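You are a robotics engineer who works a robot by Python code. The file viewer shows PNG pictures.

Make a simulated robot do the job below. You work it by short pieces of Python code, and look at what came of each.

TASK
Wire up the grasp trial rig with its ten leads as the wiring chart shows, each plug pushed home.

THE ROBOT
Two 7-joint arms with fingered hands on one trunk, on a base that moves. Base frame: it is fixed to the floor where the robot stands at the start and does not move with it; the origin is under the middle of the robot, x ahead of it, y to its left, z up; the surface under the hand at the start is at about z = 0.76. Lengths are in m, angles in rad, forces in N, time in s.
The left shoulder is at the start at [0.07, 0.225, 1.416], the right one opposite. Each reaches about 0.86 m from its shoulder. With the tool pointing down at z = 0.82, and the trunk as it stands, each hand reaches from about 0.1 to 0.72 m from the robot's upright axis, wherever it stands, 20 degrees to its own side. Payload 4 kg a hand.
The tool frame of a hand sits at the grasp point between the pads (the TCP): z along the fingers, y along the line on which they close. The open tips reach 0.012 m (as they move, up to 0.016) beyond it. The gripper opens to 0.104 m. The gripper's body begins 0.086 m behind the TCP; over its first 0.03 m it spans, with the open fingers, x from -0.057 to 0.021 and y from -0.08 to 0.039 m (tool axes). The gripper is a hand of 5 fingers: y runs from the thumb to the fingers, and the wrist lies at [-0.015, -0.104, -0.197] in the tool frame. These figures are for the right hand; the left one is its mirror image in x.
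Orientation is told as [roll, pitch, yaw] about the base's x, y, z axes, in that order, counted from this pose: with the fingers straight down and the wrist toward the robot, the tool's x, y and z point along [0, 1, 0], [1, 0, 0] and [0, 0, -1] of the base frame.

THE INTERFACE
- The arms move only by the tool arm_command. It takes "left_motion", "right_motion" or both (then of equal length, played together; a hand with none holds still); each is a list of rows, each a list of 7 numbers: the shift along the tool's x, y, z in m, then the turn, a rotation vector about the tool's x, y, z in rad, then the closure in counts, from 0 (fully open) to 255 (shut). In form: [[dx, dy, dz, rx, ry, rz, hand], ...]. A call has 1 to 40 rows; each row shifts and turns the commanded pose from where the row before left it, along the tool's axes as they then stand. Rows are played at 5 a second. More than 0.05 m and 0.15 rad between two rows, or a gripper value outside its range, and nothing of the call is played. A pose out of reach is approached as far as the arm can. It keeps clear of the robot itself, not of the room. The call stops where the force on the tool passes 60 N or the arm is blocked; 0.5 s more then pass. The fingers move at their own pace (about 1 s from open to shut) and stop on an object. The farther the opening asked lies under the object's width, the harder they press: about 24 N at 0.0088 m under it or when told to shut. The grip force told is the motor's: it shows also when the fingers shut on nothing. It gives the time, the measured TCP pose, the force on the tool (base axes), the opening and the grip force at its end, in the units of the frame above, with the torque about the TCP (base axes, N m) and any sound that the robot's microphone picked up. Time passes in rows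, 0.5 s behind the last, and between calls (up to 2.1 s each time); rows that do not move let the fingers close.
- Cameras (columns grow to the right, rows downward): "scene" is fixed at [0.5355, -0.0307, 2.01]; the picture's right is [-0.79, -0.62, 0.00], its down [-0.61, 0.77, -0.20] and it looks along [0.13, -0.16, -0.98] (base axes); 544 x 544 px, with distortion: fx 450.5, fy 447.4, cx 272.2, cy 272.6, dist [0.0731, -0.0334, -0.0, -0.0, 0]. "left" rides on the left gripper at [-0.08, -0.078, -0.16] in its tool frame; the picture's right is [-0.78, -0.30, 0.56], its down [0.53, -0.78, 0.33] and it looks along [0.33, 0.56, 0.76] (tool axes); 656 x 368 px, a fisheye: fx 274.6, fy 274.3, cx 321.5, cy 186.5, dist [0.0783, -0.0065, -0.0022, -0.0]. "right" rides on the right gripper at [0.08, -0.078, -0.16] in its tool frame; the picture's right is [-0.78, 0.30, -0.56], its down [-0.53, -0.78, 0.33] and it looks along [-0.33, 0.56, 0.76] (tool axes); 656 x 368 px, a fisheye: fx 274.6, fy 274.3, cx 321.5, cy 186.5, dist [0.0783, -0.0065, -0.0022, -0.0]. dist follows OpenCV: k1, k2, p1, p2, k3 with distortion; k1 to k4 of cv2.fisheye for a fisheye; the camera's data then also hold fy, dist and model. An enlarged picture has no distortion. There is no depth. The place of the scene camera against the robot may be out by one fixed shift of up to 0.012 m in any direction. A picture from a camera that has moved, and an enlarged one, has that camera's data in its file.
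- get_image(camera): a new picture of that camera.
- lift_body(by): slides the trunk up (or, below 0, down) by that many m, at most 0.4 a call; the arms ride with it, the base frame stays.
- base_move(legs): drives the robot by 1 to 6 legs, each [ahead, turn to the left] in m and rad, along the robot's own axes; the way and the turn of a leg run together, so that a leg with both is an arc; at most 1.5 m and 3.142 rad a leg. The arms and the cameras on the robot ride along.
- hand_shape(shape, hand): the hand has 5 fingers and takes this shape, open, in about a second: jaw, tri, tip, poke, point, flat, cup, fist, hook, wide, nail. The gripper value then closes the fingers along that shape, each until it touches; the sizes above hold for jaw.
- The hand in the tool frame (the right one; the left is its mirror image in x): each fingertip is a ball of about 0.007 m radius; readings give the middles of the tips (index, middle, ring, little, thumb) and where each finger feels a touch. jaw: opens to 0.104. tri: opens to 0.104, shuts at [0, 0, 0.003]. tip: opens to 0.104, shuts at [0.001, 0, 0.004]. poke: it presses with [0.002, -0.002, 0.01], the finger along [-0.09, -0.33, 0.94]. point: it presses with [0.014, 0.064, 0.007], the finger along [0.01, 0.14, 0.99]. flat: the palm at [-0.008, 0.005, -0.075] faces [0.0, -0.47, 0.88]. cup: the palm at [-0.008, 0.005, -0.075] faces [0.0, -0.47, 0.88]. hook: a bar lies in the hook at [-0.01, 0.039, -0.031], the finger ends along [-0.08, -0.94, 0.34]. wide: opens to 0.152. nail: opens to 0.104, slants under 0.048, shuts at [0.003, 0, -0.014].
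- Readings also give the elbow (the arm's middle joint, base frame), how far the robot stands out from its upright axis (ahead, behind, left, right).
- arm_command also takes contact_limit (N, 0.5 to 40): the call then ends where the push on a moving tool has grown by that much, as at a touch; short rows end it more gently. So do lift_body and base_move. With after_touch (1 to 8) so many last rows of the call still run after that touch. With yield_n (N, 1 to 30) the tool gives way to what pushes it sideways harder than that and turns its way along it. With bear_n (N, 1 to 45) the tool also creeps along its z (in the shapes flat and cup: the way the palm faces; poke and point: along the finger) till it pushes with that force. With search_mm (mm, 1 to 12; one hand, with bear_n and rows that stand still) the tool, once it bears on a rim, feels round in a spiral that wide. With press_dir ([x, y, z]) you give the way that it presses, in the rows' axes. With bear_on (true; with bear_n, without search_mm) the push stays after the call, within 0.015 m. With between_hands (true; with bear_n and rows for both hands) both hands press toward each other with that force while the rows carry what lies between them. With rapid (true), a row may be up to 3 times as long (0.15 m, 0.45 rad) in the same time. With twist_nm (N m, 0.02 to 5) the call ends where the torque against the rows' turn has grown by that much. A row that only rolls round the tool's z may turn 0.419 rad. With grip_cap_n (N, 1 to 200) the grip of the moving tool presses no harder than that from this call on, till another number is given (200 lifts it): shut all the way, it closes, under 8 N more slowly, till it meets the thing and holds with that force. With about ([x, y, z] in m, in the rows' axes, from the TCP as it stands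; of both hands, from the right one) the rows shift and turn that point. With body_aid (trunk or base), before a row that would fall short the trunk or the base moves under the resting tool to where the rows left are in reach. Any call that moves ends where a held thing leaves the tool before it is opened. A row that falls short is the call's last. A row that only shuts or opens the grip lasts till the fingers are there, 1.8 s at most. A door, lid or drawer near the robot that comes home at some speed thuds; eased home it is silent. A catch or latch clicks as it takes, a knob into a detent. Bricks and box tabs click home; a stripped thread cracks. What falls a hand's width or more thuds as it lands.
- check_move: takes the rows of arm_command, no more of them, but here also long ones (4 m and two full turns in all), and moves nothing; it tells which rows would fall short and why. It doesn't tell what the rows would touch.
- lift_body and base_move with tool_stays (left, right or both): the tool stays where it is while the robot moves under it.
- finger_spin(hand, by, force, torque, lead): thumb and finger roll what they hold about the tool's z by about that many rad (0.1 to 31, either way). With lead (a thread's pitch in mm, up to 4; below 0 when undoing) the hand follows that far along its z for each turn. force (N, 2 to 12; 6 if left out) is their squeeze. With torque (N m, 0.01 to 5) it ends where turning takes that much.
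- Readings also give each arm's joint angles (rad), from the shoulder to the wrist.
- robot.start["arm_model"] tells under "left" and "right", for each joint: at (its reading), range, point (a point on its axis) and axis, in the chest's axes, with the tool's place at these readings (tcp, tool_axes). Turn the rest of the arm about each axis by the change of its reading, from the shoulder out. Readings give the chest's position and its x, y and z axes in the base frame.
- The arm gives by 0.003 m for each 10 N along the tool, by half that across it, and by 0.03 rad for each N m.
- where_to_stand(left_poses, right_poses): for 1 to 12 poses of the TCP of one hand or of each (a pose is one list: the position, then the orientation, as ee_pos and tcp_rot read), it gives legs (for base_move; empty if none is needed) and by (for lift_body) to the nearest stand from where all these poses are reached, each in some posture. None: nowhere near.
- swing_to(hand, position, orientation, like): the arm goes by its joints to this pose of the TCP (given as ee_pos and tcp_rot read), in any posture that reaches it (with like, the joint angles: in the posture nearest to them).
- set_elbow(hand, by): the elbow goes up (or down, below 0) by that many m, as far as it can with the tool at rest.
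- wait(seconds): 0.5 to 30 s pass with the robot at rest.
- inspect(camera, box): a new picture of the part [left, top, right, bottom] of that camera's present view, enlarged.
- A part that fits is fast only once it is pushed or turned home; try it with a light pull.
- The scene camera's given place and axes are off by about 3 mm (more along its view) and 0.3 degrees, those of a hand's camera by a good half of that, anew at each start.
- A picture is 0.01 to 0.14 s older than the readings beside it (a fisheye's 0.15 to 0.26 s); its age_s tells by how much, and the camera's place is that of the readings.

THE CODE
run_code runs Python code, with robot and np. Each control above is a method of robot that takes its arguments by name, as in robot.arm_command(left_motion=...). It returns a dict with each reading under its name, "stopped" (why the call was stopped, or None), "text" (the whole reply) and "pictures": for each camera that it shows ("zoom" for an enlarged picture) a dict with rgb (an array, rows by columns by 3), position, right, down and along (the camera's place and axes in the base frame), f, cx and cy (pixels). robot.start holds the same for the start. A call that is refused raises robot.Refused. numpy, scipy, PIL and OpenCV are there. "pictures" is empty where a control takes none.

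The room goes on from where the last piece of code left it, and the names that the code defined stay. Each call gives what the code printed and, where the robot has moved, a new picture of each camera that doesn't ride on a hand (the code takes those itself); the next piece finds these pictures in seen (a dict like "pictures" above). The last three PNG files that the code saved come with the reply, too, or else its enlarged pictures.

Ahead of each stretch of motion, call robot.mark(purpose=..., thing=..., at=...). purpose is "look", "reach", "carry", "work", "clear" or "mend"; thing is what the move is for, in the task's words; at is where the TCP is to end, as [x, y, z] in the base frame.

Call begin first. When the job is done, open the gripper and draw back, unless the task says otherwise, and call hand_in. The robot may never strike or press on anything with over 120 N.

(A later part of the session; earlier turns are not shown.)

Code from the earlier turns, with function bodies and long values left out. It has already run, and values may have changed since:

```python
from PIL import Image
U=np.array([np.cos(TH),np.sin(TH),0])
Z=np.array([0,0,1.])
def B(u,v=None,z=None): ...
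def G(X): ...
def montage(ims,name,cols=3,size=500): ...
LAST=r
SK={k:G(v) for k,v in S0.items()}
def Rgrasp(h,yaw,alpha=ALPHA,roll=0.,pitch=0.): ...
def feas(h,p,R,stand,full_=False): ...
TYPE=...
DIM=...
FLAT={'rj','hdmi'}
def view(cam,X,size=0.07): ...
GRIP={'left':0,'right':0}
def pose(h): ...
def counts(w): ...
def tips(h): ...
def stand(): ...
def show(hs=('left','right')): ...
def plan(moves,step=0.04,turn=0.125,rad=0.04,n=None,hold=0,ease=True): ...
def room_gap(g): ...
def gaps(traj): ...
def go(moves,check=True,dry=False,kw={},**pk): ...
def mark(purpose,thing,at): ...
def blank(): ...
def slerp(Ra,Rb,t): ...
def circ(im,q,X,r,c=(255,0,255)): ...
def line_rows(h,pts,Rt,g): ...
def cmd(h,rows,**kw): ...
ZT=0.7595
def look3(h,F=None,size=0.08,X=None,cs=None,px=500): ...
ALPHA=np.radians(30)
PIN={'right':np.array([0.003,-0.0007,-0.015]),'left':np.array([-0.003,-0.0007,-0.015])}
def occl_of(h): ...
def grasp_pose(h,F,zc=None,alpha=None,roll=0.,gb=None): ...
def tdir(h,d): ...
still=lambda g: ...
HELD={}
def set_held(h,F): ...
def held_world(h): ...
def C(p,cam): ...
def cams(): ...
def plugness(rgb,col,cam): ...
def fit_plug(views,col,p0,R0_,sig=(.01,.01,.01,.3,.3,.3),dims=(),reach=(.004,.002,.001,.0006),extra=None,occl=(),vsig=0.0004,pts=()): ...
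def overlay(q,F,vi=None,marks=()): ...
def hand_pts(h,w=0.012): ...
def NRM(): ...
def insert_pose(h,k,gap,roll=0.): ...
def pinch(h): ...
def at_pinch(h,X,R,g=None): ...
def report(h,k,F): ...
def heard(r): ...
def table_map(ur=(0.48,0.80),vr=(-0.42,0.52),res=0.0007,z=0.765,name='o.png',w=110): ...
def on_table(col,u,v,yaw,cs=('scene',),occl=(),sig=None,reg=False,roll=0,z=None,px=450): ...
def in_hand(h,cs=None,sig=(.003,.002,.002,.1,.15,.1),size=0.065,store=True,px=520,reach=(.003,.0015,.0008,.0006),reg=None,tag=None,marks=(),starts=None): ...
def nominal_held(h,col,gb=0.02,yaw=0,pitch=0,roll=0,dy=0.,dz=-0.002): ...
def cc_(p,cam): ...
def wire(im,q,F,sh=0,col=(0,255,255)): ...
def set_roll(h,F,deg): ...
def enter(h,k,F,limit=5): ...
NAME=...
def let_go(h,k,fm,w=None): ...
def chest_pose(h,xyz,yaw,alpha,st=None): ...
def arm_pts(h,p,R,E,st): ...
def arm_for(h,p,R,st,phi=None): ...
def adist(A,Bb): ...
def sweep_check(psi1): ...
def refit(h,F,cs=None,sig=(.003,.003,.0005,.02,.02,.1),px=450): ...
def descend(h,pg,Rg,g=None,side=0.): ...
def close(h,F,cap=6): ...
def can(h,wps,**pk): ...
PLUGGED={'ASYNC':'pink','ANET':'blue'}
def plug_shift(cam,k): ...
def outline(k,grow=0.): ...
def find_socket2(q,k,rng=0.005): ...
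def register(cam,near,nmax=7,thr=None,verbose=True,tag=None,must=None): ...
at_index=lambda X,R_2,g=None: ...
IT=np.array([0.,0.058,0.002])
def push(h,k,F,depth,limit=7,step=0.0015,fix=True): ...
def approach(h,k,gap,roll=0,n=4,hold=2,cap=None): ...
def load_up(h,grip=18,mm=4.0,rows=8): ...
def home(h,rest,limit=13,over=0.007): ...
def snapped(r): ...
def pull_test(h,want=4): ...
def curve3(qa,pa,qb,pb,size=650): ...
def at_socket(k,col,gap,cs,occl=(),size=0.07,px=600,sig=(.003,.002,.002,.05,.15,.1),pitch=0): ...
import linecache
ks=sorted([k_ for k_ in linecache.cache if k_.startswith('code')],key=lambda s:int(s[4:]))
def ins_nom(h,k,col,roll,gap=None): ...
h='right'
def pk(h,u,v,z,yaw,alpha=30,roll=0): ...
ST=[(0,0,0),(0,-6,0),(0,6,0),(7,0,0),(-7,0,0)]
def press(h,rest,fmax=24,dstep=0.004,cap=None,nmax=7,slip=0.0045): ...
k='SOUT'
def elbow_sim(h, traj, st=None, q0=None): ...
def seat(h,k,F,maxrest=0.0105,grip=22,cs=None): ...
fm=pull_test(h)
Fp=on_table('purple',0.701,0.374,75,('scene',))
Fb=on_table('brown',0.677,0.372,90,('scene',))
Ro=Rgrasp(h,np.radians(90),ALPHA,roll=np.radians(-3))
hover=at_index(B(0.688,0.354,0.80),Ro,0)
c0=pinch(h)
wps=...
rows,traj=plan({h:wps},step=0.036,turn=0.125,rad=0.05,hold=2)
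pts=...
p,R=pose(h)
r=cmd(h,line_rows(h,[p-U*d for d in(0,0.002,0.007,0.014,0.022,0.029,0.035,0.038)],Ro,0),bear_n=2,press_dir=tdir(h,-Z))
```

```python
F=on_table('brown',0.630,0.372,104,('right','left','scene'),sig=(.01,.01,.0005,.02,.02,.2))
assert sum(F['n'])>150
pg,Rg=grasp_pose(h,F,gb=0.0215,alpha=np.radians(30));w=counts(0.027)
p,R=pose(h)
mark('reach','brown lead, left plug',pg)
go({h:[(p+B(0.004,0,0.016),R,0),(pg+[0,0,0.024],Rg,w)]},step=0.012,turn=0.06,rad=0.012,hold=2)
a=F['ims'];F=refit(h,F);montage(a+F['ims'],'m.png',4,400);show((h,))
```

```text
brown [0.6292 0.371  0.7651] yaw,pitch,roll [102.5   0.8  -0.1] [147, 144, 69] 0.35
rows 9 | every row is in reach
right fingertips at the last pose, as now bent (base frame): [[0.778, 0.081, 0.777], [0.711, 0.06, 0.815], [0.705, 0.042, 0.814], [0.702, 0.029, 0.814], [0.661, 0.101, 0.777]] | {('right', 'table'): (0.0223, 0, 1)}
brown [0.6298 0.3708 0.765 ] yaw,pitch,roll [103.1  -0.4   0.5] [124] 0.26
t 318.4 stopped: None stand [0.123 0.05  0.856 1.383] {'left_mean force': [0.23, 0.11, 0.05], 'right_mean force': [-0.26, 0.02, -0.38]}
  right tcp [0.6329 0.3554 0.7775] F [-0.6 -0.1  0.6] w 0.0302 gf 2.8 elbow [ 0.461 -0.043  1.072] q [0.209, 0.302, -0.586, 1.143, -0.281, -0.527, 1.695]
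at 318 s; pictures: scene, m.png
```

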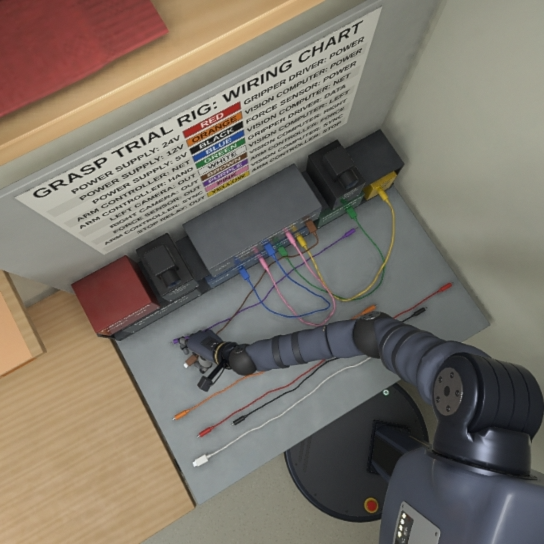

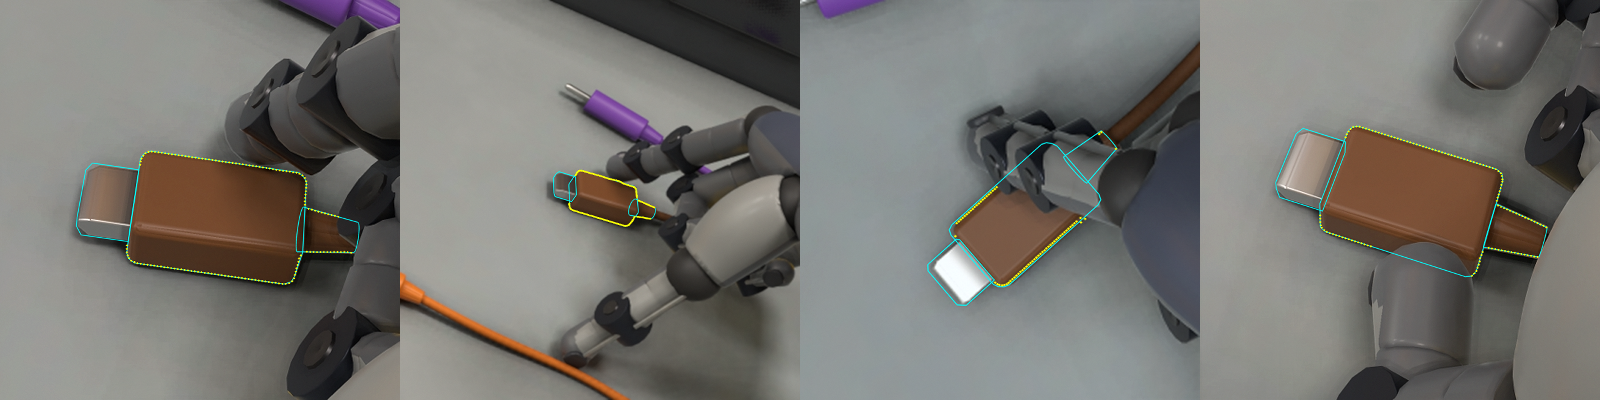

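```python
pg,Rg=grasp_pose(h,F,gb=0.0215,alpha=np.radians(30.5),zc=ZT+0.0085)
hgt=descend(h,pg,Rg)
assert hgt<0.0115
ok=close(h,F,9);print(ok)
F2=in_hand(h,cs=('right','scene','left'),sig=(.003,.003,.002,.07,.1,.1),px=450)
k='RCAM';p,R=pose(h);c0=pinch(h)
wa=[at_pinch(h,c0+B(0,0,0.026),R,255),pk(h,0.52,0.31,0.835,108),pk(h,0.40,0.22,0.85,105),pk(h,0.42,0.09,0.865,80),pk(h,0.485,-0.02,0.885,48),pk(h,0.515,-0.10,0.895,30),pk(h,0.535,-0.19,0.90,18)]
rows,traj=go({h:wa},step=0.022,turn=0.10,rad=0.05,hold=1,dry=True)
print([x[1][1] for x in elbow_sim(h,traj[h])[::2]])
```

```text
down: tips above table [7.2 9.3] F [-0.4  0.6  0.8] True [None, None, None, None, [-0.0024, -0.0243, -0.0065]]
closed: sep 28.4 gf 9.1 [[0.0032, 0.0126, -0.0139], [0.0029, -0.0158, -0.0153]] [[0.0004, 0.0098, -0.0107], None, None, None, [0.0024, -0.0101, -0.0118]]
True
in hand: front rel. pinch [21.9  1.2 -1.5] yaw,pitch,roll [ 0.   3.2 -1.1] [119, 91, 107] 0.38 sd [0.24 0.31 0.48] [0.7 0.3 0.2]
rows 37 | every row is in reach
right fingertips at the last pose, as now bent (base frame): [[0.422, -0.391, 0.9], [0.395, -0.372, 0.925], [0.378, -0.368, 0.923], [0.366, -0.366, 0.923], [0.424, -0.363, 0.901]] | {('right', 'table'): (0.009, 0, 0)}
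[-0.03, -0.06, -0.09, -0.11, -0.13, -0.16, -0.18, -0.21, -0.24, -0.26, -0.28, -0.29, -0.3, -0.31, -0.32, -0.32, -0.32, -0.33]
at 322 s; pictures: scene, m.png
```

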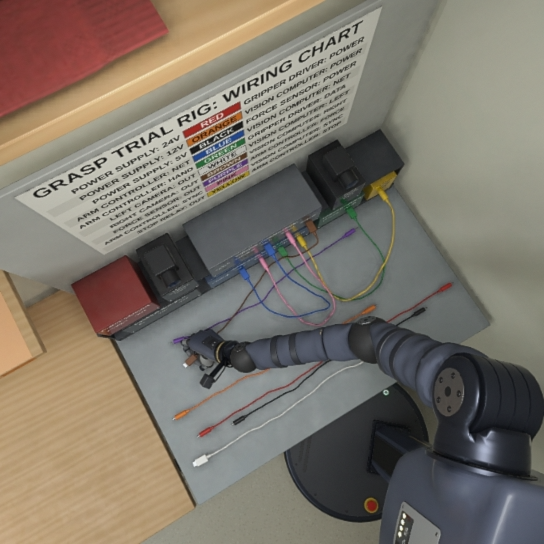

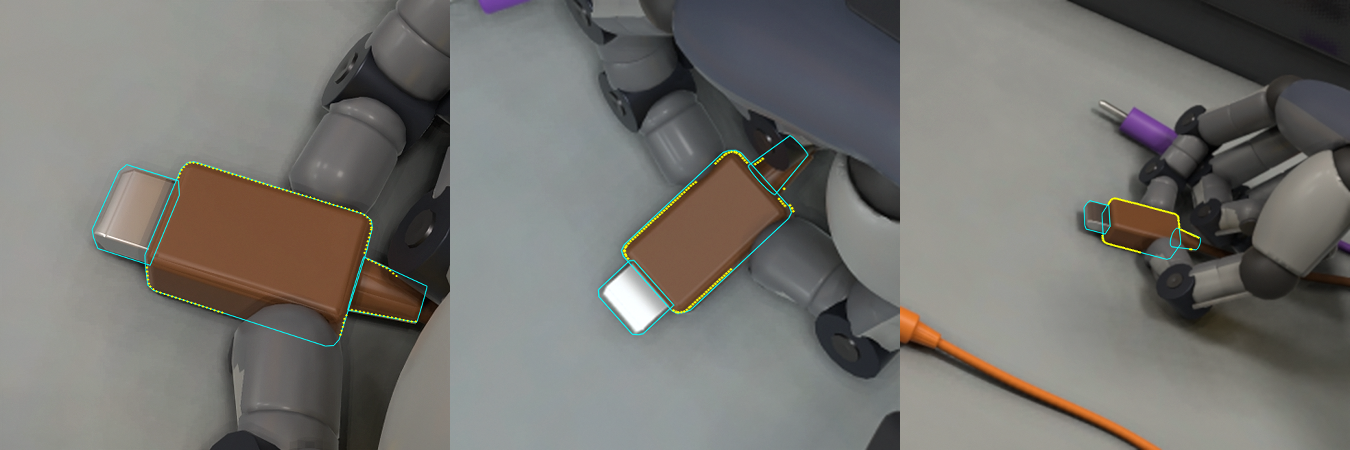

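```python
mark('carry','brown lead, left plug to '+NAME[k],B(0.73,-0.195,0.91))
go({h:wa[:-1]},step=0.022,turn=0.10,rad=0.05,hold=1,check=False);show((h,))
cams();table_map(ur=(0.38,0.80),vr=(-0.42,0.42))
q=view('left',B(0.6,-0.02,0.82),0.42)[1];Image.fromarray(overlay(q,None)).resize((800,800)).save('m.png')
```

```text
t 329.1 stopped: None stand [0.123 0.049 0.856 1.382] {'right_touch': [[0.0034, 0.0085, -0.012], None, None, None, [0.0023, -0.0102, -0.0142]]}
  right tcp [ 0.5188 -0.0982  0.8819] F [0.1 0.1 0.4] w 0.0124 gf 4.0 elbow [ 0.215 -0.287  1.195] q [-1.016, 0.195, 0.005, 2.154, -0.766, -1.178, 2.574]
at 329 s; pictures: scene, o.png, m.png
```

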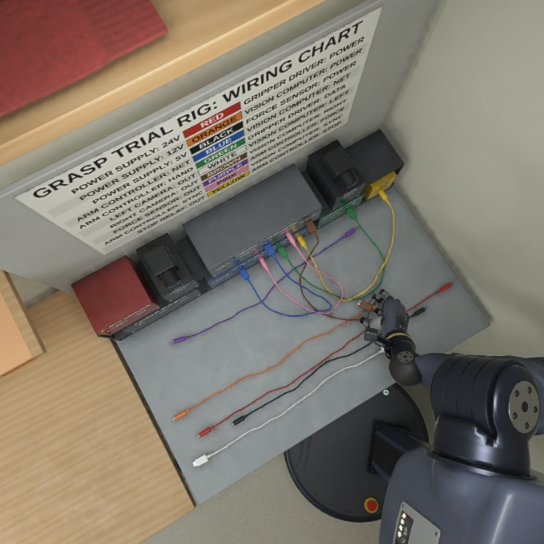

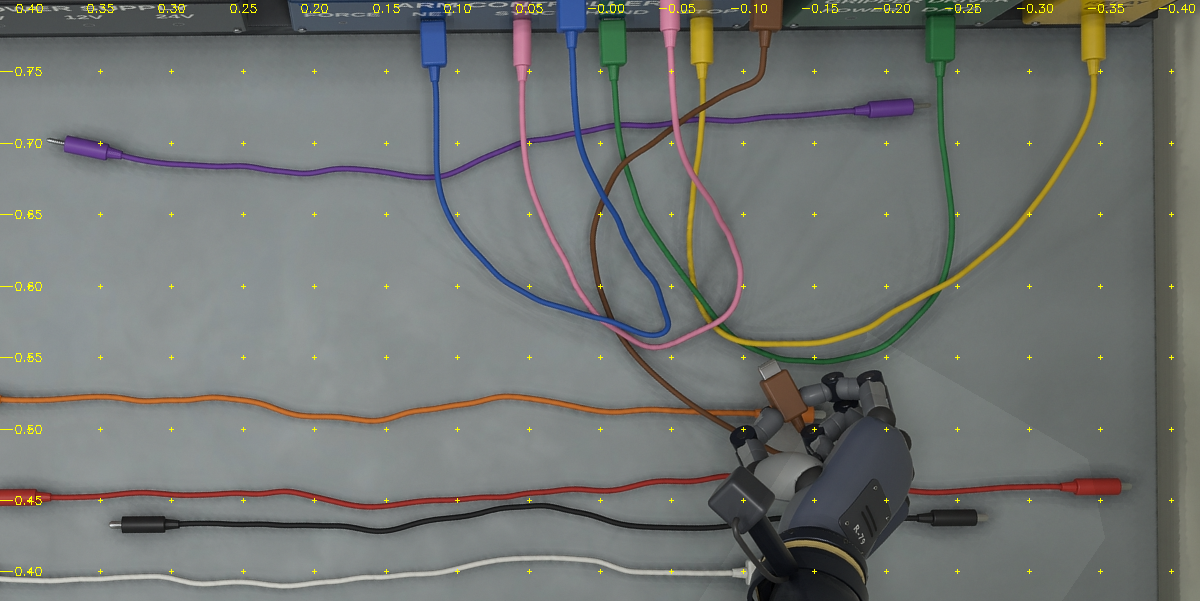

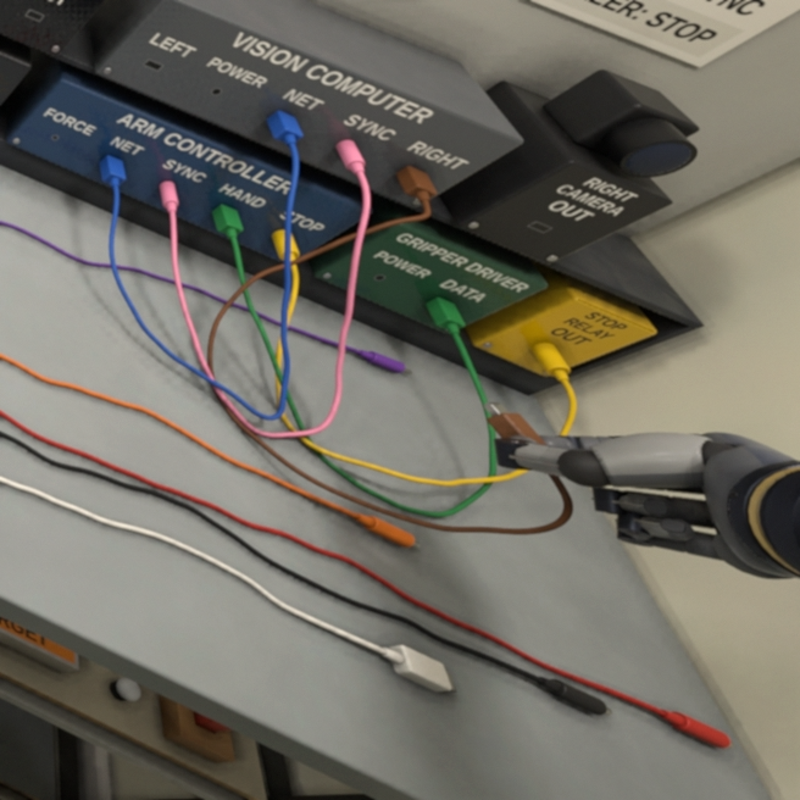

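```python
nominal_held(h,'brown',0.0225,0,6,2,dy=0,dz=-0.002)
pi_,Ri=insert_pose(h,k,0.012);ci=pi_+Ri@PIN[h]
wb=[pk(h,0.545,-0.185,0.905,16),pk(h,0.63,-0.21,0.92,4),at_pinch(h,ci+B(-0.03,0,0.002),Ri),(pi_,Ri)]
rows,traj=plan({h:wb},step=0.02,turn=0.10,rad=0.04,hold=2)
print([(x[1][1],x[3]) for x in elbow_sim(h,traj[h])[::2]])
go({h:wb},step=0.02,turn=0.10,rad=0.04,hold=2);show((h,))
F=in_hand(h,cs=('right','left','scene'),reg=B(SK[k]),size=0.08,marks=[B(SK[k])],sig=(.003,.003,.002,.06,.12,.12),starts=ST,px=600)
report(h,k,F)
```

```text
[(-0.29, np.float64(-0.33)), (-0.3, np.float64(-0.33)), (-0.31, np.float64(-0.34)), (-0.3, np.float64(-0.34)), (-0.29, np.float64(-0.34)), (-0.27, np.float64(-0.33)), (-0.26, np.float64(-0.32)), (-0.26, np.float64(-0.31))]
rows 18 | every row is in reach
right fingertips at the last pose, as now bent (base frame): [[0.6, -0.471, 0.924], [0.577, -0.444, 0.954], [0.562, -0.435, 0.954], [0.55, -0.43, 0.952], [0.61, -0.444, 0.925]] | {}
t 333.0 stopped: None stand [0.122 0.051 0.856 1.383] {'left_mean force': [0.18, 0.06, -0.19], 'right_mean force': [-0.06, -0.21, -0.18], 'right_touch': [[0.0033, 0.0076, -0.0128], None, None, None, [0.0028, -0.0093, -0.0146]]}
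  right tcp [ 0.7376 -0.1978  0.9131] F [0.2 0.2 0.6] w 0.0124 gf 3.6 elbow [ 0.366 -0.245  1.122] q [-0.539, 0.457, 0.447, 1.817, -0.225, -1.517, 2.379]
right 2; left 7; scene 7; in hand: front rel. pinch [25.  -1.7 -0.9] yaw,pitch,roll [-0.7  6.8  0.3] [122, 59, 75] 0.35 sd [0.27 0.33 0.4 ] [0.7 0.3 0.2]
tip rel. socket (in,left,up) mm [-8.87 -2.61  0.59] front gap 18.17 yaw,pitch,roll deg [-0.7  0.7 -1.9]
at 333 s; pictures: scene, m.png
```

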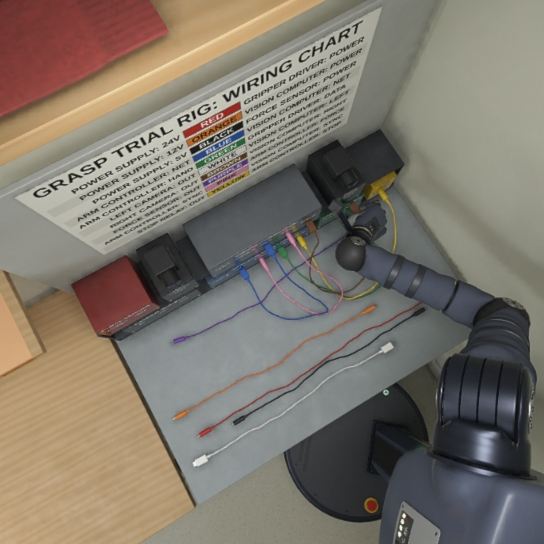

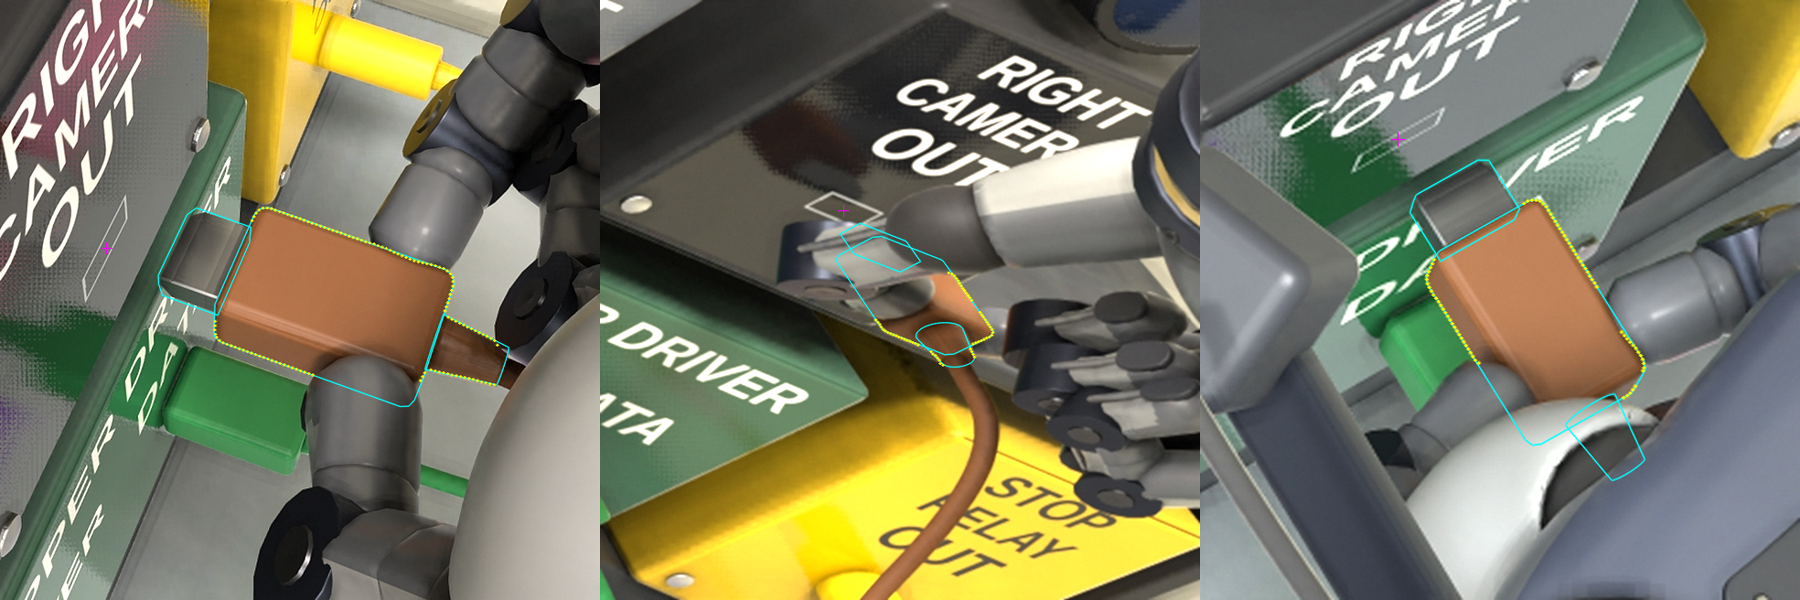

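```python
approach(h,k,0.003)
F=in_hand(h,cs=('right','left','scene'),reg=B(SK[k]),size=0.07,marks=[B(SK[k])],sig=(.002,.002,.002,.03,.05,.05),px=600)
d=report(h,k,F)
```

```text
gaps at home {('right', 'rig'): (0.0169, 0, 2), ('right', 'cam'): (0.0211, 0, 2)}
right 2; left 7; scene 7; in hand: front rel. pinch [24.9 -2.3 -0.3] yaw,pitch,roll [-0.5  6.9 -0.2] [125, 63, 73] 0.37 sd [0.27 0.32 0.41] [0.8 0.3 0.2]
tip rel. socket (in,left,up) mm [-3.24 -0.6  -1.94] front gap 12.54 yaw,pitch,roll deg [ 0.1  0.3 -0.5]
at 334 s; pictures: scene, m.png
```

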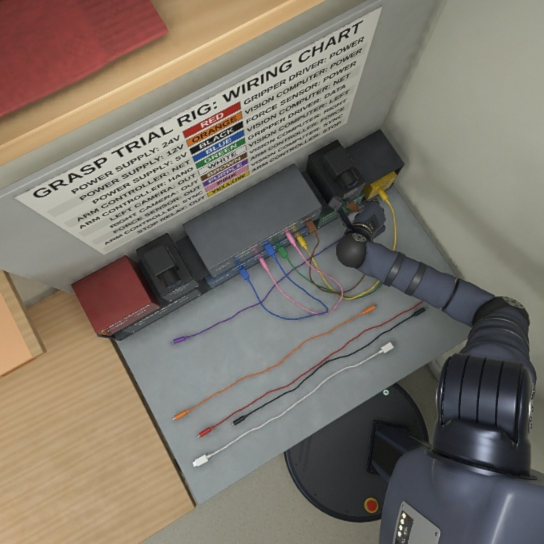

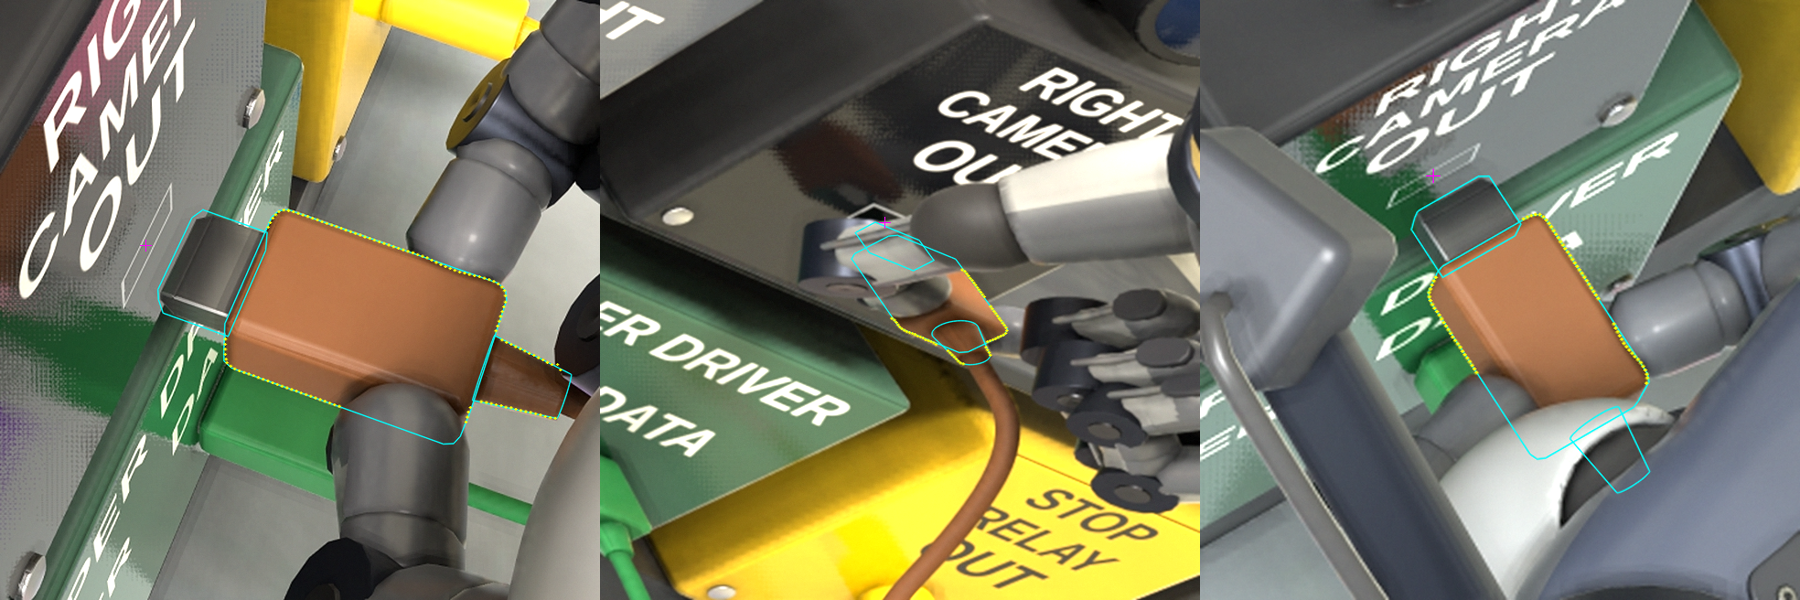

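```python
def nudge(h,k,F,gap=0.002):
    n=NRM();p,R=pose(h);tip=F['p']+F['R'][:,0]*F['D']['pl'];e=B(SK[k])-n*gap-tip
    cmd(h,line_rows(h,[p+e*x for x in(0.6,1,1,1)],R,GRIP[h]))
CS3=('right','left','scene')
def measure(h,k,cs=CS3,size=0.07,px=520,sig=(.002,.002,.002,.03,.05,.05)):
    F=in_hand(h,cs=cs,reg=B(SK[k]),size=size,marks=[B(SK[k])],sig=sig,px=px);return F,report(h,k,F)
nudge(h,k,F);F,d=measure(h,k)
if np.hypot(d[1],d[2])<0.0013: sn=seat(h,k,F,maxrest=0.0083,grip=20,cs=CS3)
```

```text
right 2; left 6; scene 7; in hand: front rel. pinch [25.2 -1.  -0.5] yaw,pitch,roll [-0.3  7.3  0.1] [124, 64, 75] 0.37 sd [0.27 0.32 0.4 ] [0.7 0.3 0.2]
tip rel. socket (in,left,up) mm [-1.3   1.    0.44] front gap 10.6 yaw,pitch,roll deg [ 0.3  0.9 -0.1]
moved 5.2 mm; []
front gap now about 5.4 F [-3.   0.1  0.4] False
load: moved 2.8 F [-6.4  0.1  0.1] gf 20.5 []
home: moved 5.6 of 2.7 F [-14.2   0.8   0.8] gf 19.6 ['heard: snap'] stopped False
snap True
at 340 s; pictures: scene, m.png
```

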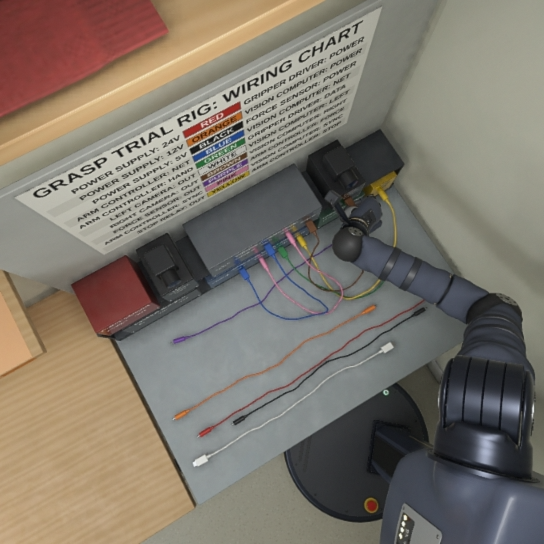

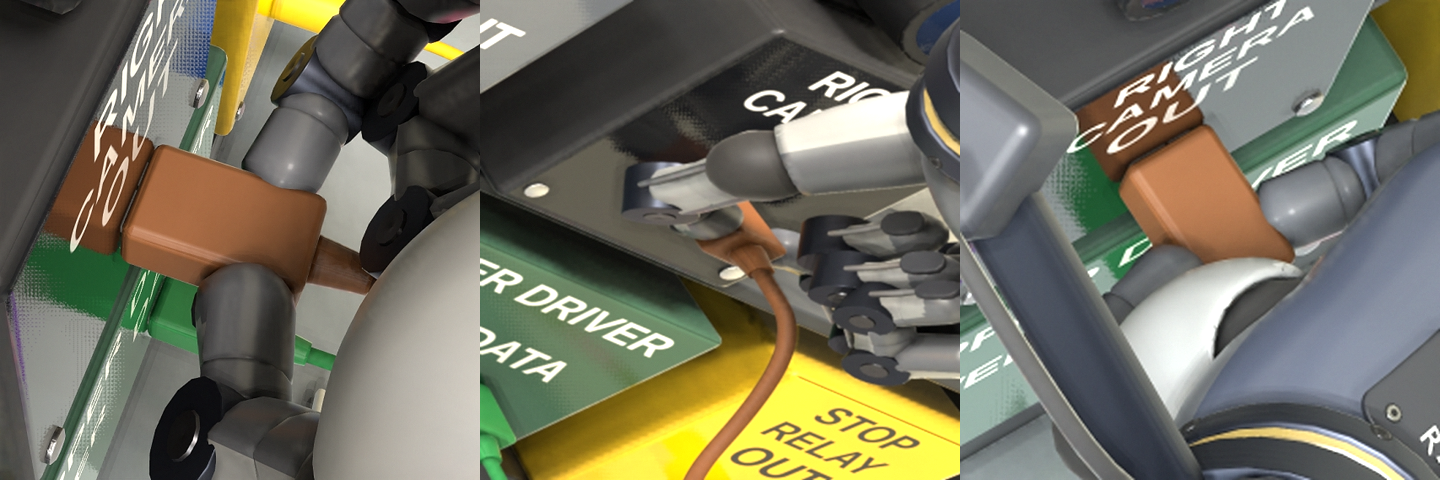

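```python
fm=pull_test(h,4.5)
assert fm>2
let_go(h,k,fm);PLUGGED[k]='brown'
st=stand()
def both(kk,col,ro,zc,h_='right',st_=None):
    s=st_ or st;return round(min(float(feas(h_,*x,(s[0],s[1],s[2],zc))) for x in(ins_nom(h_,kk,col,ro),ins_nom(h_,kk,col,ro,0.02))),2)
ZS=(1.22,1.26,1.30,1.34,1.38,1.42)
for kk,col,ro in[('VPOW','orange',0),('VPOW','orange',0.3),('VPOW','orange',0.6),('VLEFT','white',0),('LCAM','white',0),('FOUT','purple',0.4),('FOUT','purple',0.8),('FPOW','black',0.8),('PS24','red',.4),('PS12','orange',.6)]:
    print(kk,ro,[both(kk,col,ro,z) for z in ZS])
for nm,x in[('orL',pk(h,0.522,0.44,0.768,90)),('whL',pk(h,0.397,0.443,0.768,90)),('puL',pk(h,0.695,0.352,0.768,77)),('pull1',pk(h,0.62,0.50,0.95,100,50)),('pull2',pk(h,0.50,0.55,1.13,115,75)),('pull3',pk(h,0.45,0.58,1.05,120,65))]:
    print(nm,[round(float(feas(h,*x,(st[0],st[1],st[2],zc))),2) for zc in ZS])
cams();table_map(ur=(0.33,0.80),vr=(-0.42,0.52));blank()
```

```text
pull 3.2 N; hand back 2.9 mm []
VPOW 0 [0.07, 0.1, 0.12, 0.2, 0.23, 0.32]
VPOW 0.3 [0.15, 0.16, 0.21, 0.24, 0.32, 0.42]
VPOW 0.6 [0.24, 0.23, 0.27, 0.34, 0.45, 0.5]
VLEFT 0 [0.08, 0.09, 0.12, 0.16, 0.21, 0.25]
LCAM 0 [0.11, 0.14, 0.14, 0.18, 0.2, -0.01]
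FOUT 0.4 [0.18, 0.22, 0.28, 0.27, 0.18, -0.0]
FOUT 0.8 [0.24, 0.26, 0.24, 0.27, 0.31, 0.36]
FPOW 0.8 [0.27, 0.28, 0.32, 0.36, 0.28, 0.09]
PS24 0.4 [0.23, 0.27, 0.28, 0.26, 0.23, -1.0]
PS12 0.6 [0.25, 0.27, 0.33, 0.3, 0.11, -1.0]
orL [0.58, 0.62, 0.57, 0.46, 0.31, 0.01]
whL [0.37, 0.33, 0.29, 0.23, 0.15, 0.03]
puL [0.54, 0.67, 0.77, 0.59, 0.29, -1.0]
pull1 [0.59, 0.67, 0.74, 0.75, 0.73, 0.65]
pull2 [0.64, 0.68, 0.7, 0.7, 0.69, 0.67]
pull3 [0.6, 0.63, 0.63, 0.64, 0.58, 0.53]
at 343 s; pictures: scene, o.png, m.png
```

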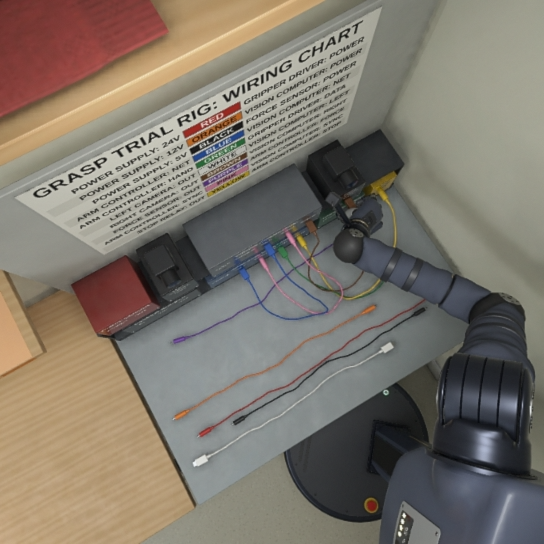

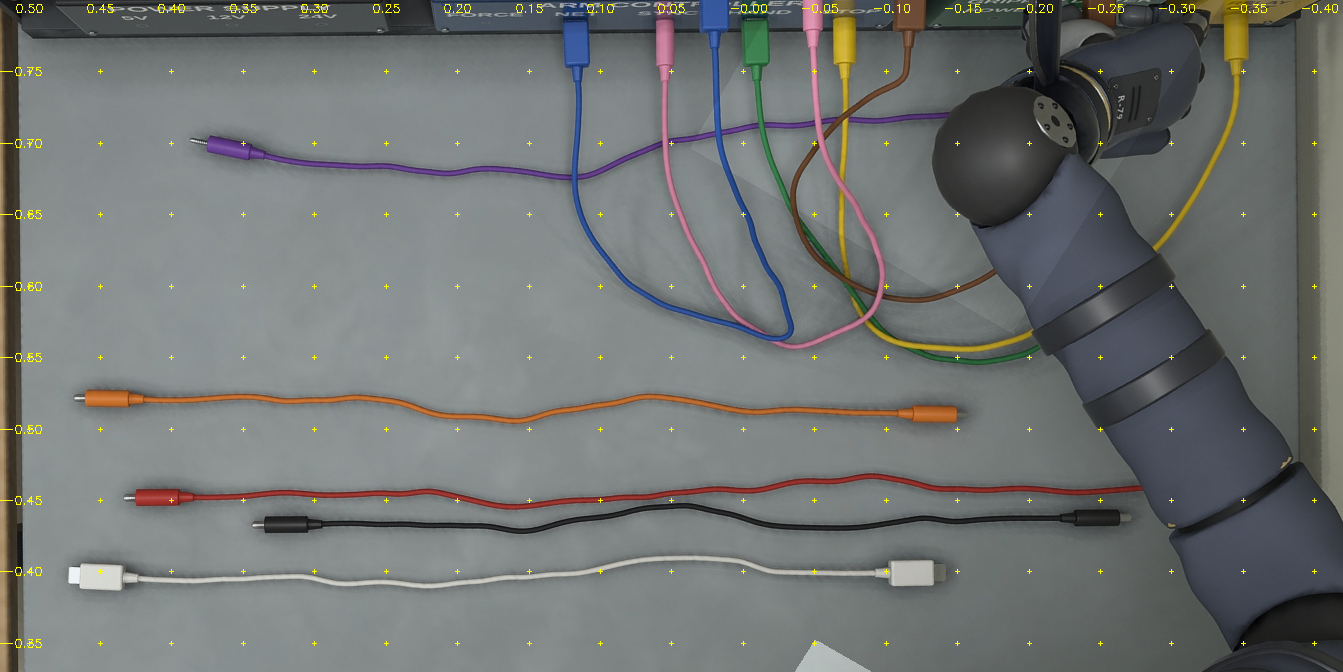

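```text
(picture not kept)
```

```python
F=on_table('orange',0.522,0.460,90,('scene',))
pg,Rg=grasp_pose(h,F,gb=0.022,alpha=np.radians(32));w=counts(0.0205)
p,R=pose(h);c0=pinch(h)
wps=[at_pinch(h,c0+B(-0.02,0,0.028),R),pk(h,0.61,-0.13,0.955,15),pk(h,0.55,0.04,0.94,55),pk(h,0.53,0.30,0.885,84)+(w,),(pg+[0,0,0.065],Rg,w),(pg+[0,0,0.03],Rg,w)]
rows,traj=plan({h:wps},step=0.036,turn=0.125,rad=0.05,hold=2)
print([(x[1][1],float(x[3])) for x in elbow_sim(h,traj[h])[:12:2]])
mark('reach','orange lead, left plug',pg)
go({h:wps},step=0.036,turn=0.125,rad=0.05,hold=2);show((h,))
F=refit(h,F,sig=(.005,.005,.0005,.02,.02,.1))
```

```text
orange [0.5215 0.4594 0.7653] yaw,pitch,roll [88.9  0.1 -0. ] [140] 0.17
[(-0.25, -0.31), (-0.26, -0.32), (-0.27, -0.33), (-0.28, -0.32), (-0.28, -0.31), (-0.27, -0.29)]
rows 27 | every row is in reach
right fingertips at the last pose, as now bent (base frame): [[0.664, 0.201, 0.797], [0.63, 0.179, 0.826], [0.62, 0.165, 0.824], [0.615, 0.152, 0.823], [0.624, 0.218, 0.798]] | {('right', 'rig'): (0.0239, 0, 2), ('right', 'cam'): (0.0284, 0, 0)}
t 348.3 stopped: None stand [0.123 0.051 0.856 1.383] {'left_mean force': [0.0, 0.28, 0.21], 'right_mean force': [-0.13, -0.05, 0.0]}
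  right tcp [0.5177 0.4424 0.7828] F [ 0.8 -0.3 -0.5] w 0.0213 gf 0.1 elbow [0.394 0.046 1.066] q [0.271, -0.012, -0.74, 1.002, -0.695, -0.862, 2.199]
orange [0.5228 0.4586 0.7653] yaw,pitch,roll [88.8  0.1  0. ] [109] 0.27
at 348 s; pictures: scene, m.png
```

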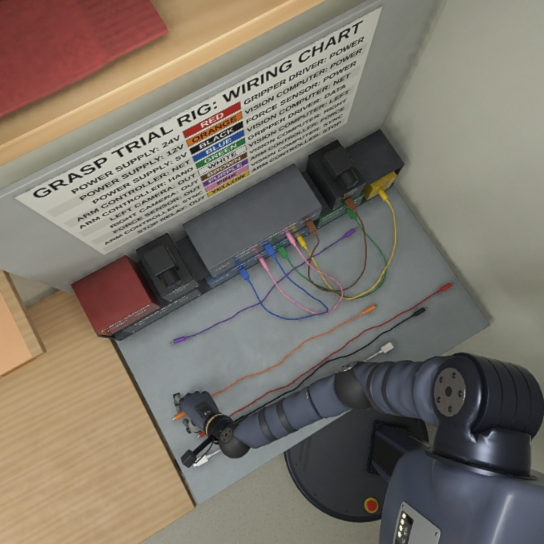

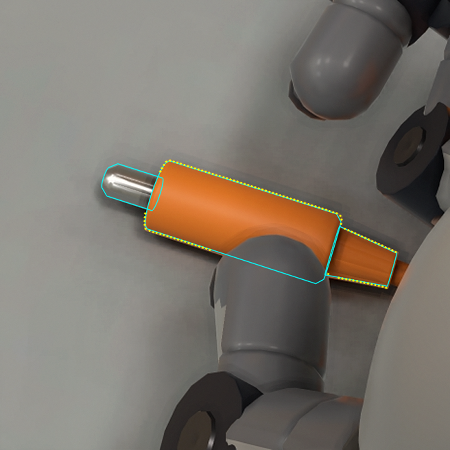

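```python
def plug_gaps(h,p,R,w=0.012,skip=()):
    out={};HP=hand_pts(h,w);P_=[(G(p+R@a),r) for a,r in HP[:20]]
    for i,j in((0,2),(2,3),(3,4),(1,12),(12,13),(13,14),(14,15),(4,15)):
        for t in(0.33,0.66): P_.append((P_[i][0]*(1-t)+P_[j][0]*t,P_[i][1]*(1-t)+P_[j][1]*t))
    for kk,col in PLUGGED.items():
        if kk in skip: continue
        D=DIM[TYPE[col]];s=np.array(SK[kk]);best=(9,0)
        for j,(g_,r) in enumerate(P_):
            e=np.abs(g_-s);du=s[0]-g_[0]
            if TYPE[col] in FLAT: lat=np.linalg.norm(np.maximum(e[1:]-[D['w']/2,D['h']/2],0))
            else: lat=max(np.linalg.norm(e[1:])-D['w']/2,0)
            d=min(np.hypot(lat,max(du-0.03,0)),np.hypot(max(np.linalg.norm(e[1:])-0.0035,0),max(du-0.04,0)))-r
            if d<best[0]: best=(round(float(d),4),j)
        if best[0]<0.02: out[kk]=best
    return out
pg,Rg=grasp_pose(h,F,gb=0.0215,alpha=np.radians(32),zc=ZT+0.0085)
hgt=descend(h,pg,Rg)
assert hgt<0.0115
ok=close(h,F,6);print(ok)
F2=in_hand(h,cs=CS3,sig=(.003,.003,.002,.07,.1,.1),px=450)
k='VPOW'
for ro in(0,-0.1,-0.2,-0.3):
    x=ins_nom(h,k,'orange',ro);print(ro,plug_gaps(h,*x),plug_gaps(h,*x,w=0.02),gaps({h:[x+(225,)]}),both(k,'orange',ro,1.38))
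```

```text
down: tips above table [ 7.8 10. ] F [ 0.7 -0.5  1.5] True [None, None, None, None, [-0.0024, -0.02, -0.0073]]
closed: sep 21.8 gf 5.4 [[0.004, 0.0086, -0.0145], [0.003, -0.0132, -0.0158]] [[0.003, 0.0046, -0.0121], None, None, None, [0.002, -0.0094, -0.0141]]
True
in hand: front rel. pinch [23.5  0.3 -0.7] yaw,pitch,roll [-1.9  2.9  1. ] [112, 91, 71] 0.45 sd [0.24 0.32 0.54] [3.7 0.4 0.2]
0 {'VNET': (0.0064, 23)} {'VNET': (0.0039, 23)} {('right', 'rig'): (0.0143, 0, 2)} 0.23
-0.1 {'VNET': (0.0106, 23)} {'VNET': (0.0085, 22)} {('right', 'rig'): (0.0143, 0, 2)} 0.21
-0.2 {'VNET': (0.0149, 22)} {'VNET': (0.0123, 22)} {('right', 'rig'): (0.0143, 0, 2)} 0.21
-0.3 {'VNET': (0.0184, 22)} {'VNET': (0.0162, 2)} {('right', 'rig'): (0.0143, 0, 2)} 0.2
at 352 s; pictures: scene, m.png
```

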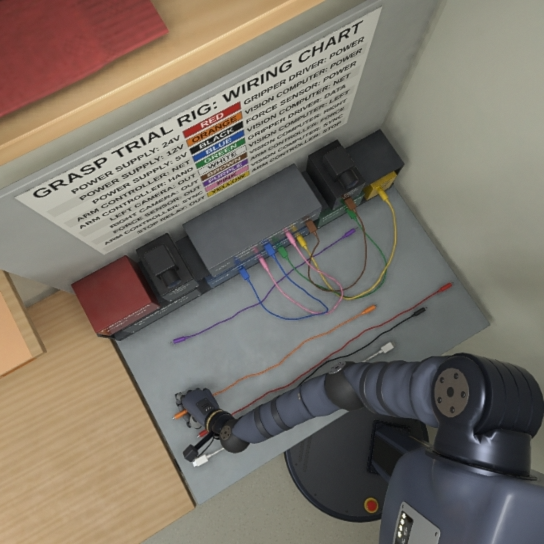

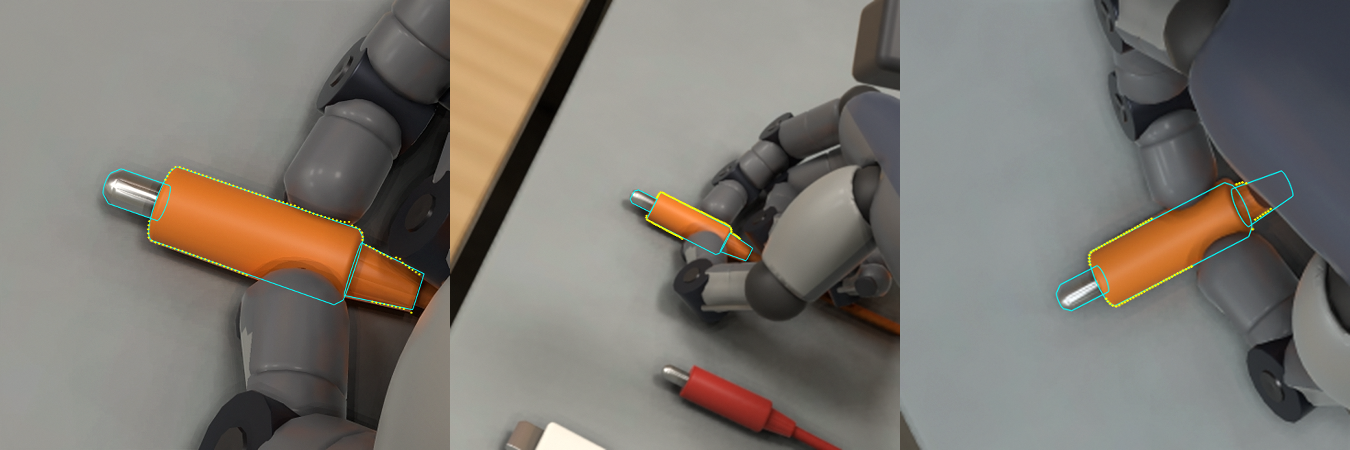

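```python
roll=-0.1
nominal_held(h,'orange',0.025,-1,7,0,dy=-0.001,dz=-0.002)
pi_,Ri=insert_pose(h,k,0.012,roll);p,R=pose(h);c0=pinch(h);ci=pi_+Ri@PIN[h]
wps=[at_pinch(h,c0+B(0,-0.002,0.026),R,255),pk(h,0.54,0.385,0.885,70),pk(h,0.60,0.27,0.945,35),pk(h,0.675,0.135,0.935,5),(pi_,Ri)]
mark('carry','orange lead, left plug to '+NAME[k],pi_)
go({h:wps},step=0.024,turn=0.10,rad=0.04,hold=2);show((h,))
F=in_hand(h,cs=CS3,reg=B(SK[k]),size=0.08,marks=[B(SK[k])],sig=(.003,.003,.002,.15,.12,.12),starts=ST,px=600)
report(h,k,F)
```

```text
rows 25 | every row is in reach
right fingertips at the last pose, as now bent (base frame): [[0.711, -0.191, 0.924], [0.69, -0.167, 0.949], [0.674, -0.158, 0.948], [0.663, -0.153, 0.948], [0.717, -0.17, 0.923]] | {('right', 'table'): (0.0097, 0, 1)}
t 357.6 stopped: None stand [0.122 0.049 0.856 1.383] {'left_mean force': [-0.14, 0.31, 0.35], 'right_mean force': [-0.11, 0.2, -0.43], 'right_touch': [[0.0025, 0.0047, -0.0132], None, None, None, [0.0022, -0.0074, -0.0138]]}
  right tcp [0.7331 0.0985 0.9084] F [0.1 0.  0.4] w 0.0064 gf 2.6 elbow [ 0.436 -0.029  1.065] q [0.168, 0.199, -0.093, 1.477, -0.634, -1.904, 2.438]
right 3; left 6; scene 7; in hand: front rel. pinch [24.8 -0.3 -2. ] yaw,pitch,roll [1.6 7.1 2.1] [91, 58, 69] 0.35 sd [0.29 0.29 0.46] [6.2 0.4 0.2]
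tip rel. socket (in,left,up) mm [-11.04   1.38  -5.92] front gap 20.03 yaw,pitch,roll deg [ 2.7 -0.4 -3.3]
at 358 s; pictures: scene, m.png
```

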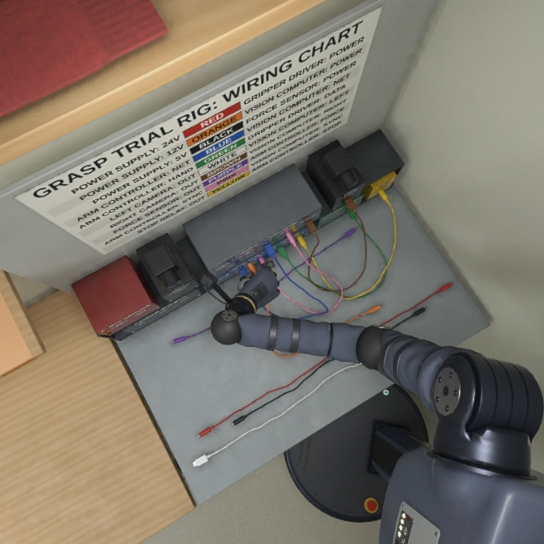

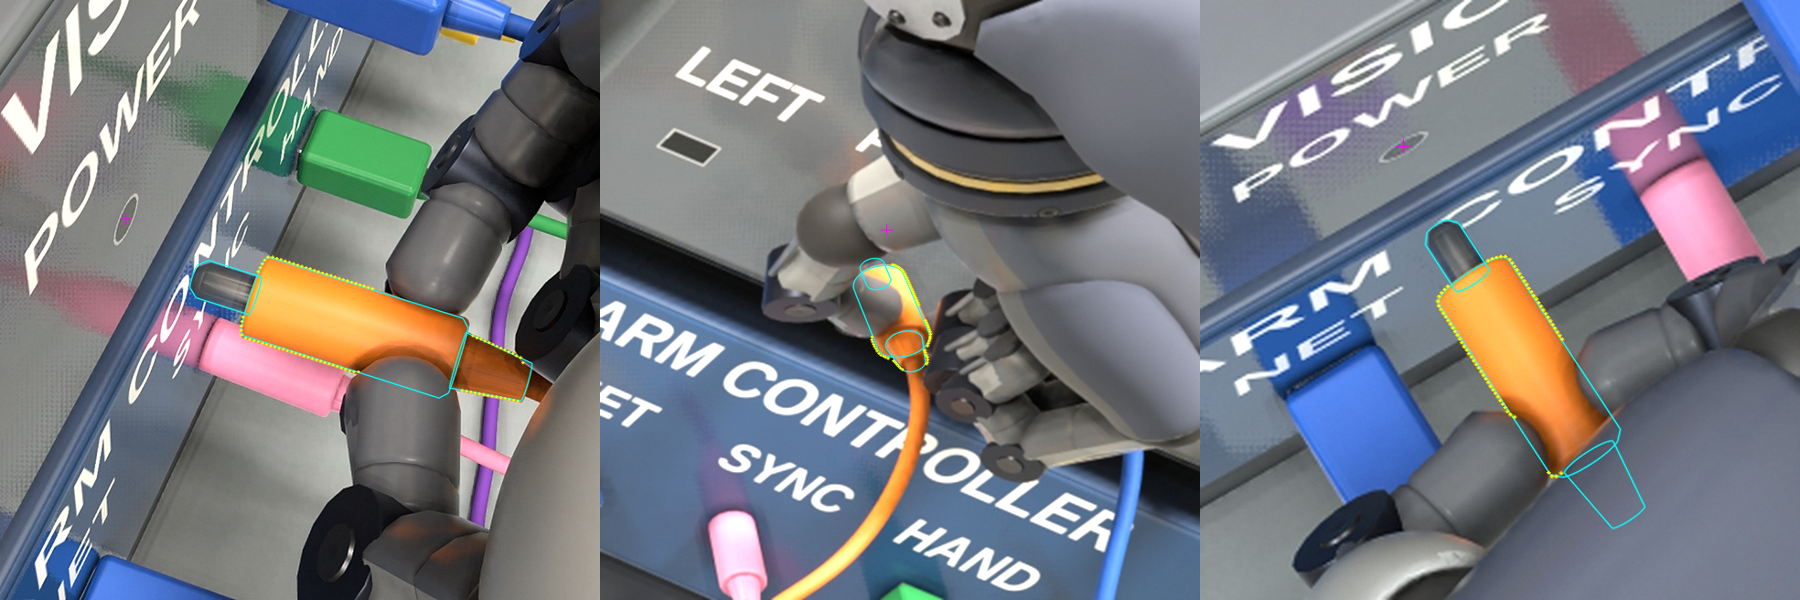

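```python
def lineup(h,k,roll=0,cs=CS3,tol=0.0013,gap=0.0035):
    approach(h,k,gap,roll)
    flat=TYPE[HELD[h]['col']] in FLAT;sig=(.002,.002,.002,.03 if flat else .08,.05,.05)
    F,d=measure(h,k,cs,sig=sig)
    if np.hypot(d[1],d[2])>tol and np.hypot(d[1],d[2])<0.005:
        nudge(h,k,F,min(0.0025,-d[0]));F,d=measure(h,k,cs,sig=sig)
    return F,np.hypot(d[1],d[2])<tol+0.0003
F,ok=lineup(h,k,roll);print(ok)
```

```text
gaps at home {('right', 'rig'): (0.017, 0, 1)}
right 3; left 7; scene 7; in hand: front rel. pinch [24.1 -0.6  0.2] yaw,pitch,roll [2.  7.8 3.1] [97, 57, 69] 0.45 sd [0.29 0.28 0.42] [4.  0.4 0.2]
tip rel. socket (in,left,up) mm [-2.25  0.62  2.02] front gap 11.25 yaw,pitch,roll deg [ 0.5  0.7 -2.4]
right 3; left 7; scene 7; in hand: front rel. pinch [24.7  1.4 -0.2] yaw,pitch,roll [2.5 8.1 2.9] [92, 55, 64] 0.38 sd [0.29 0.29 0.44] [4.  0.4 0.2]
tip rel. socket (in,left,up) mm [-2.5   0.35  0.78] front gap 11.5 yaw,pitch,roll deg [ 1.1  0.9 -2.6]
True
at 360 s; pictures: scene, m.png
```

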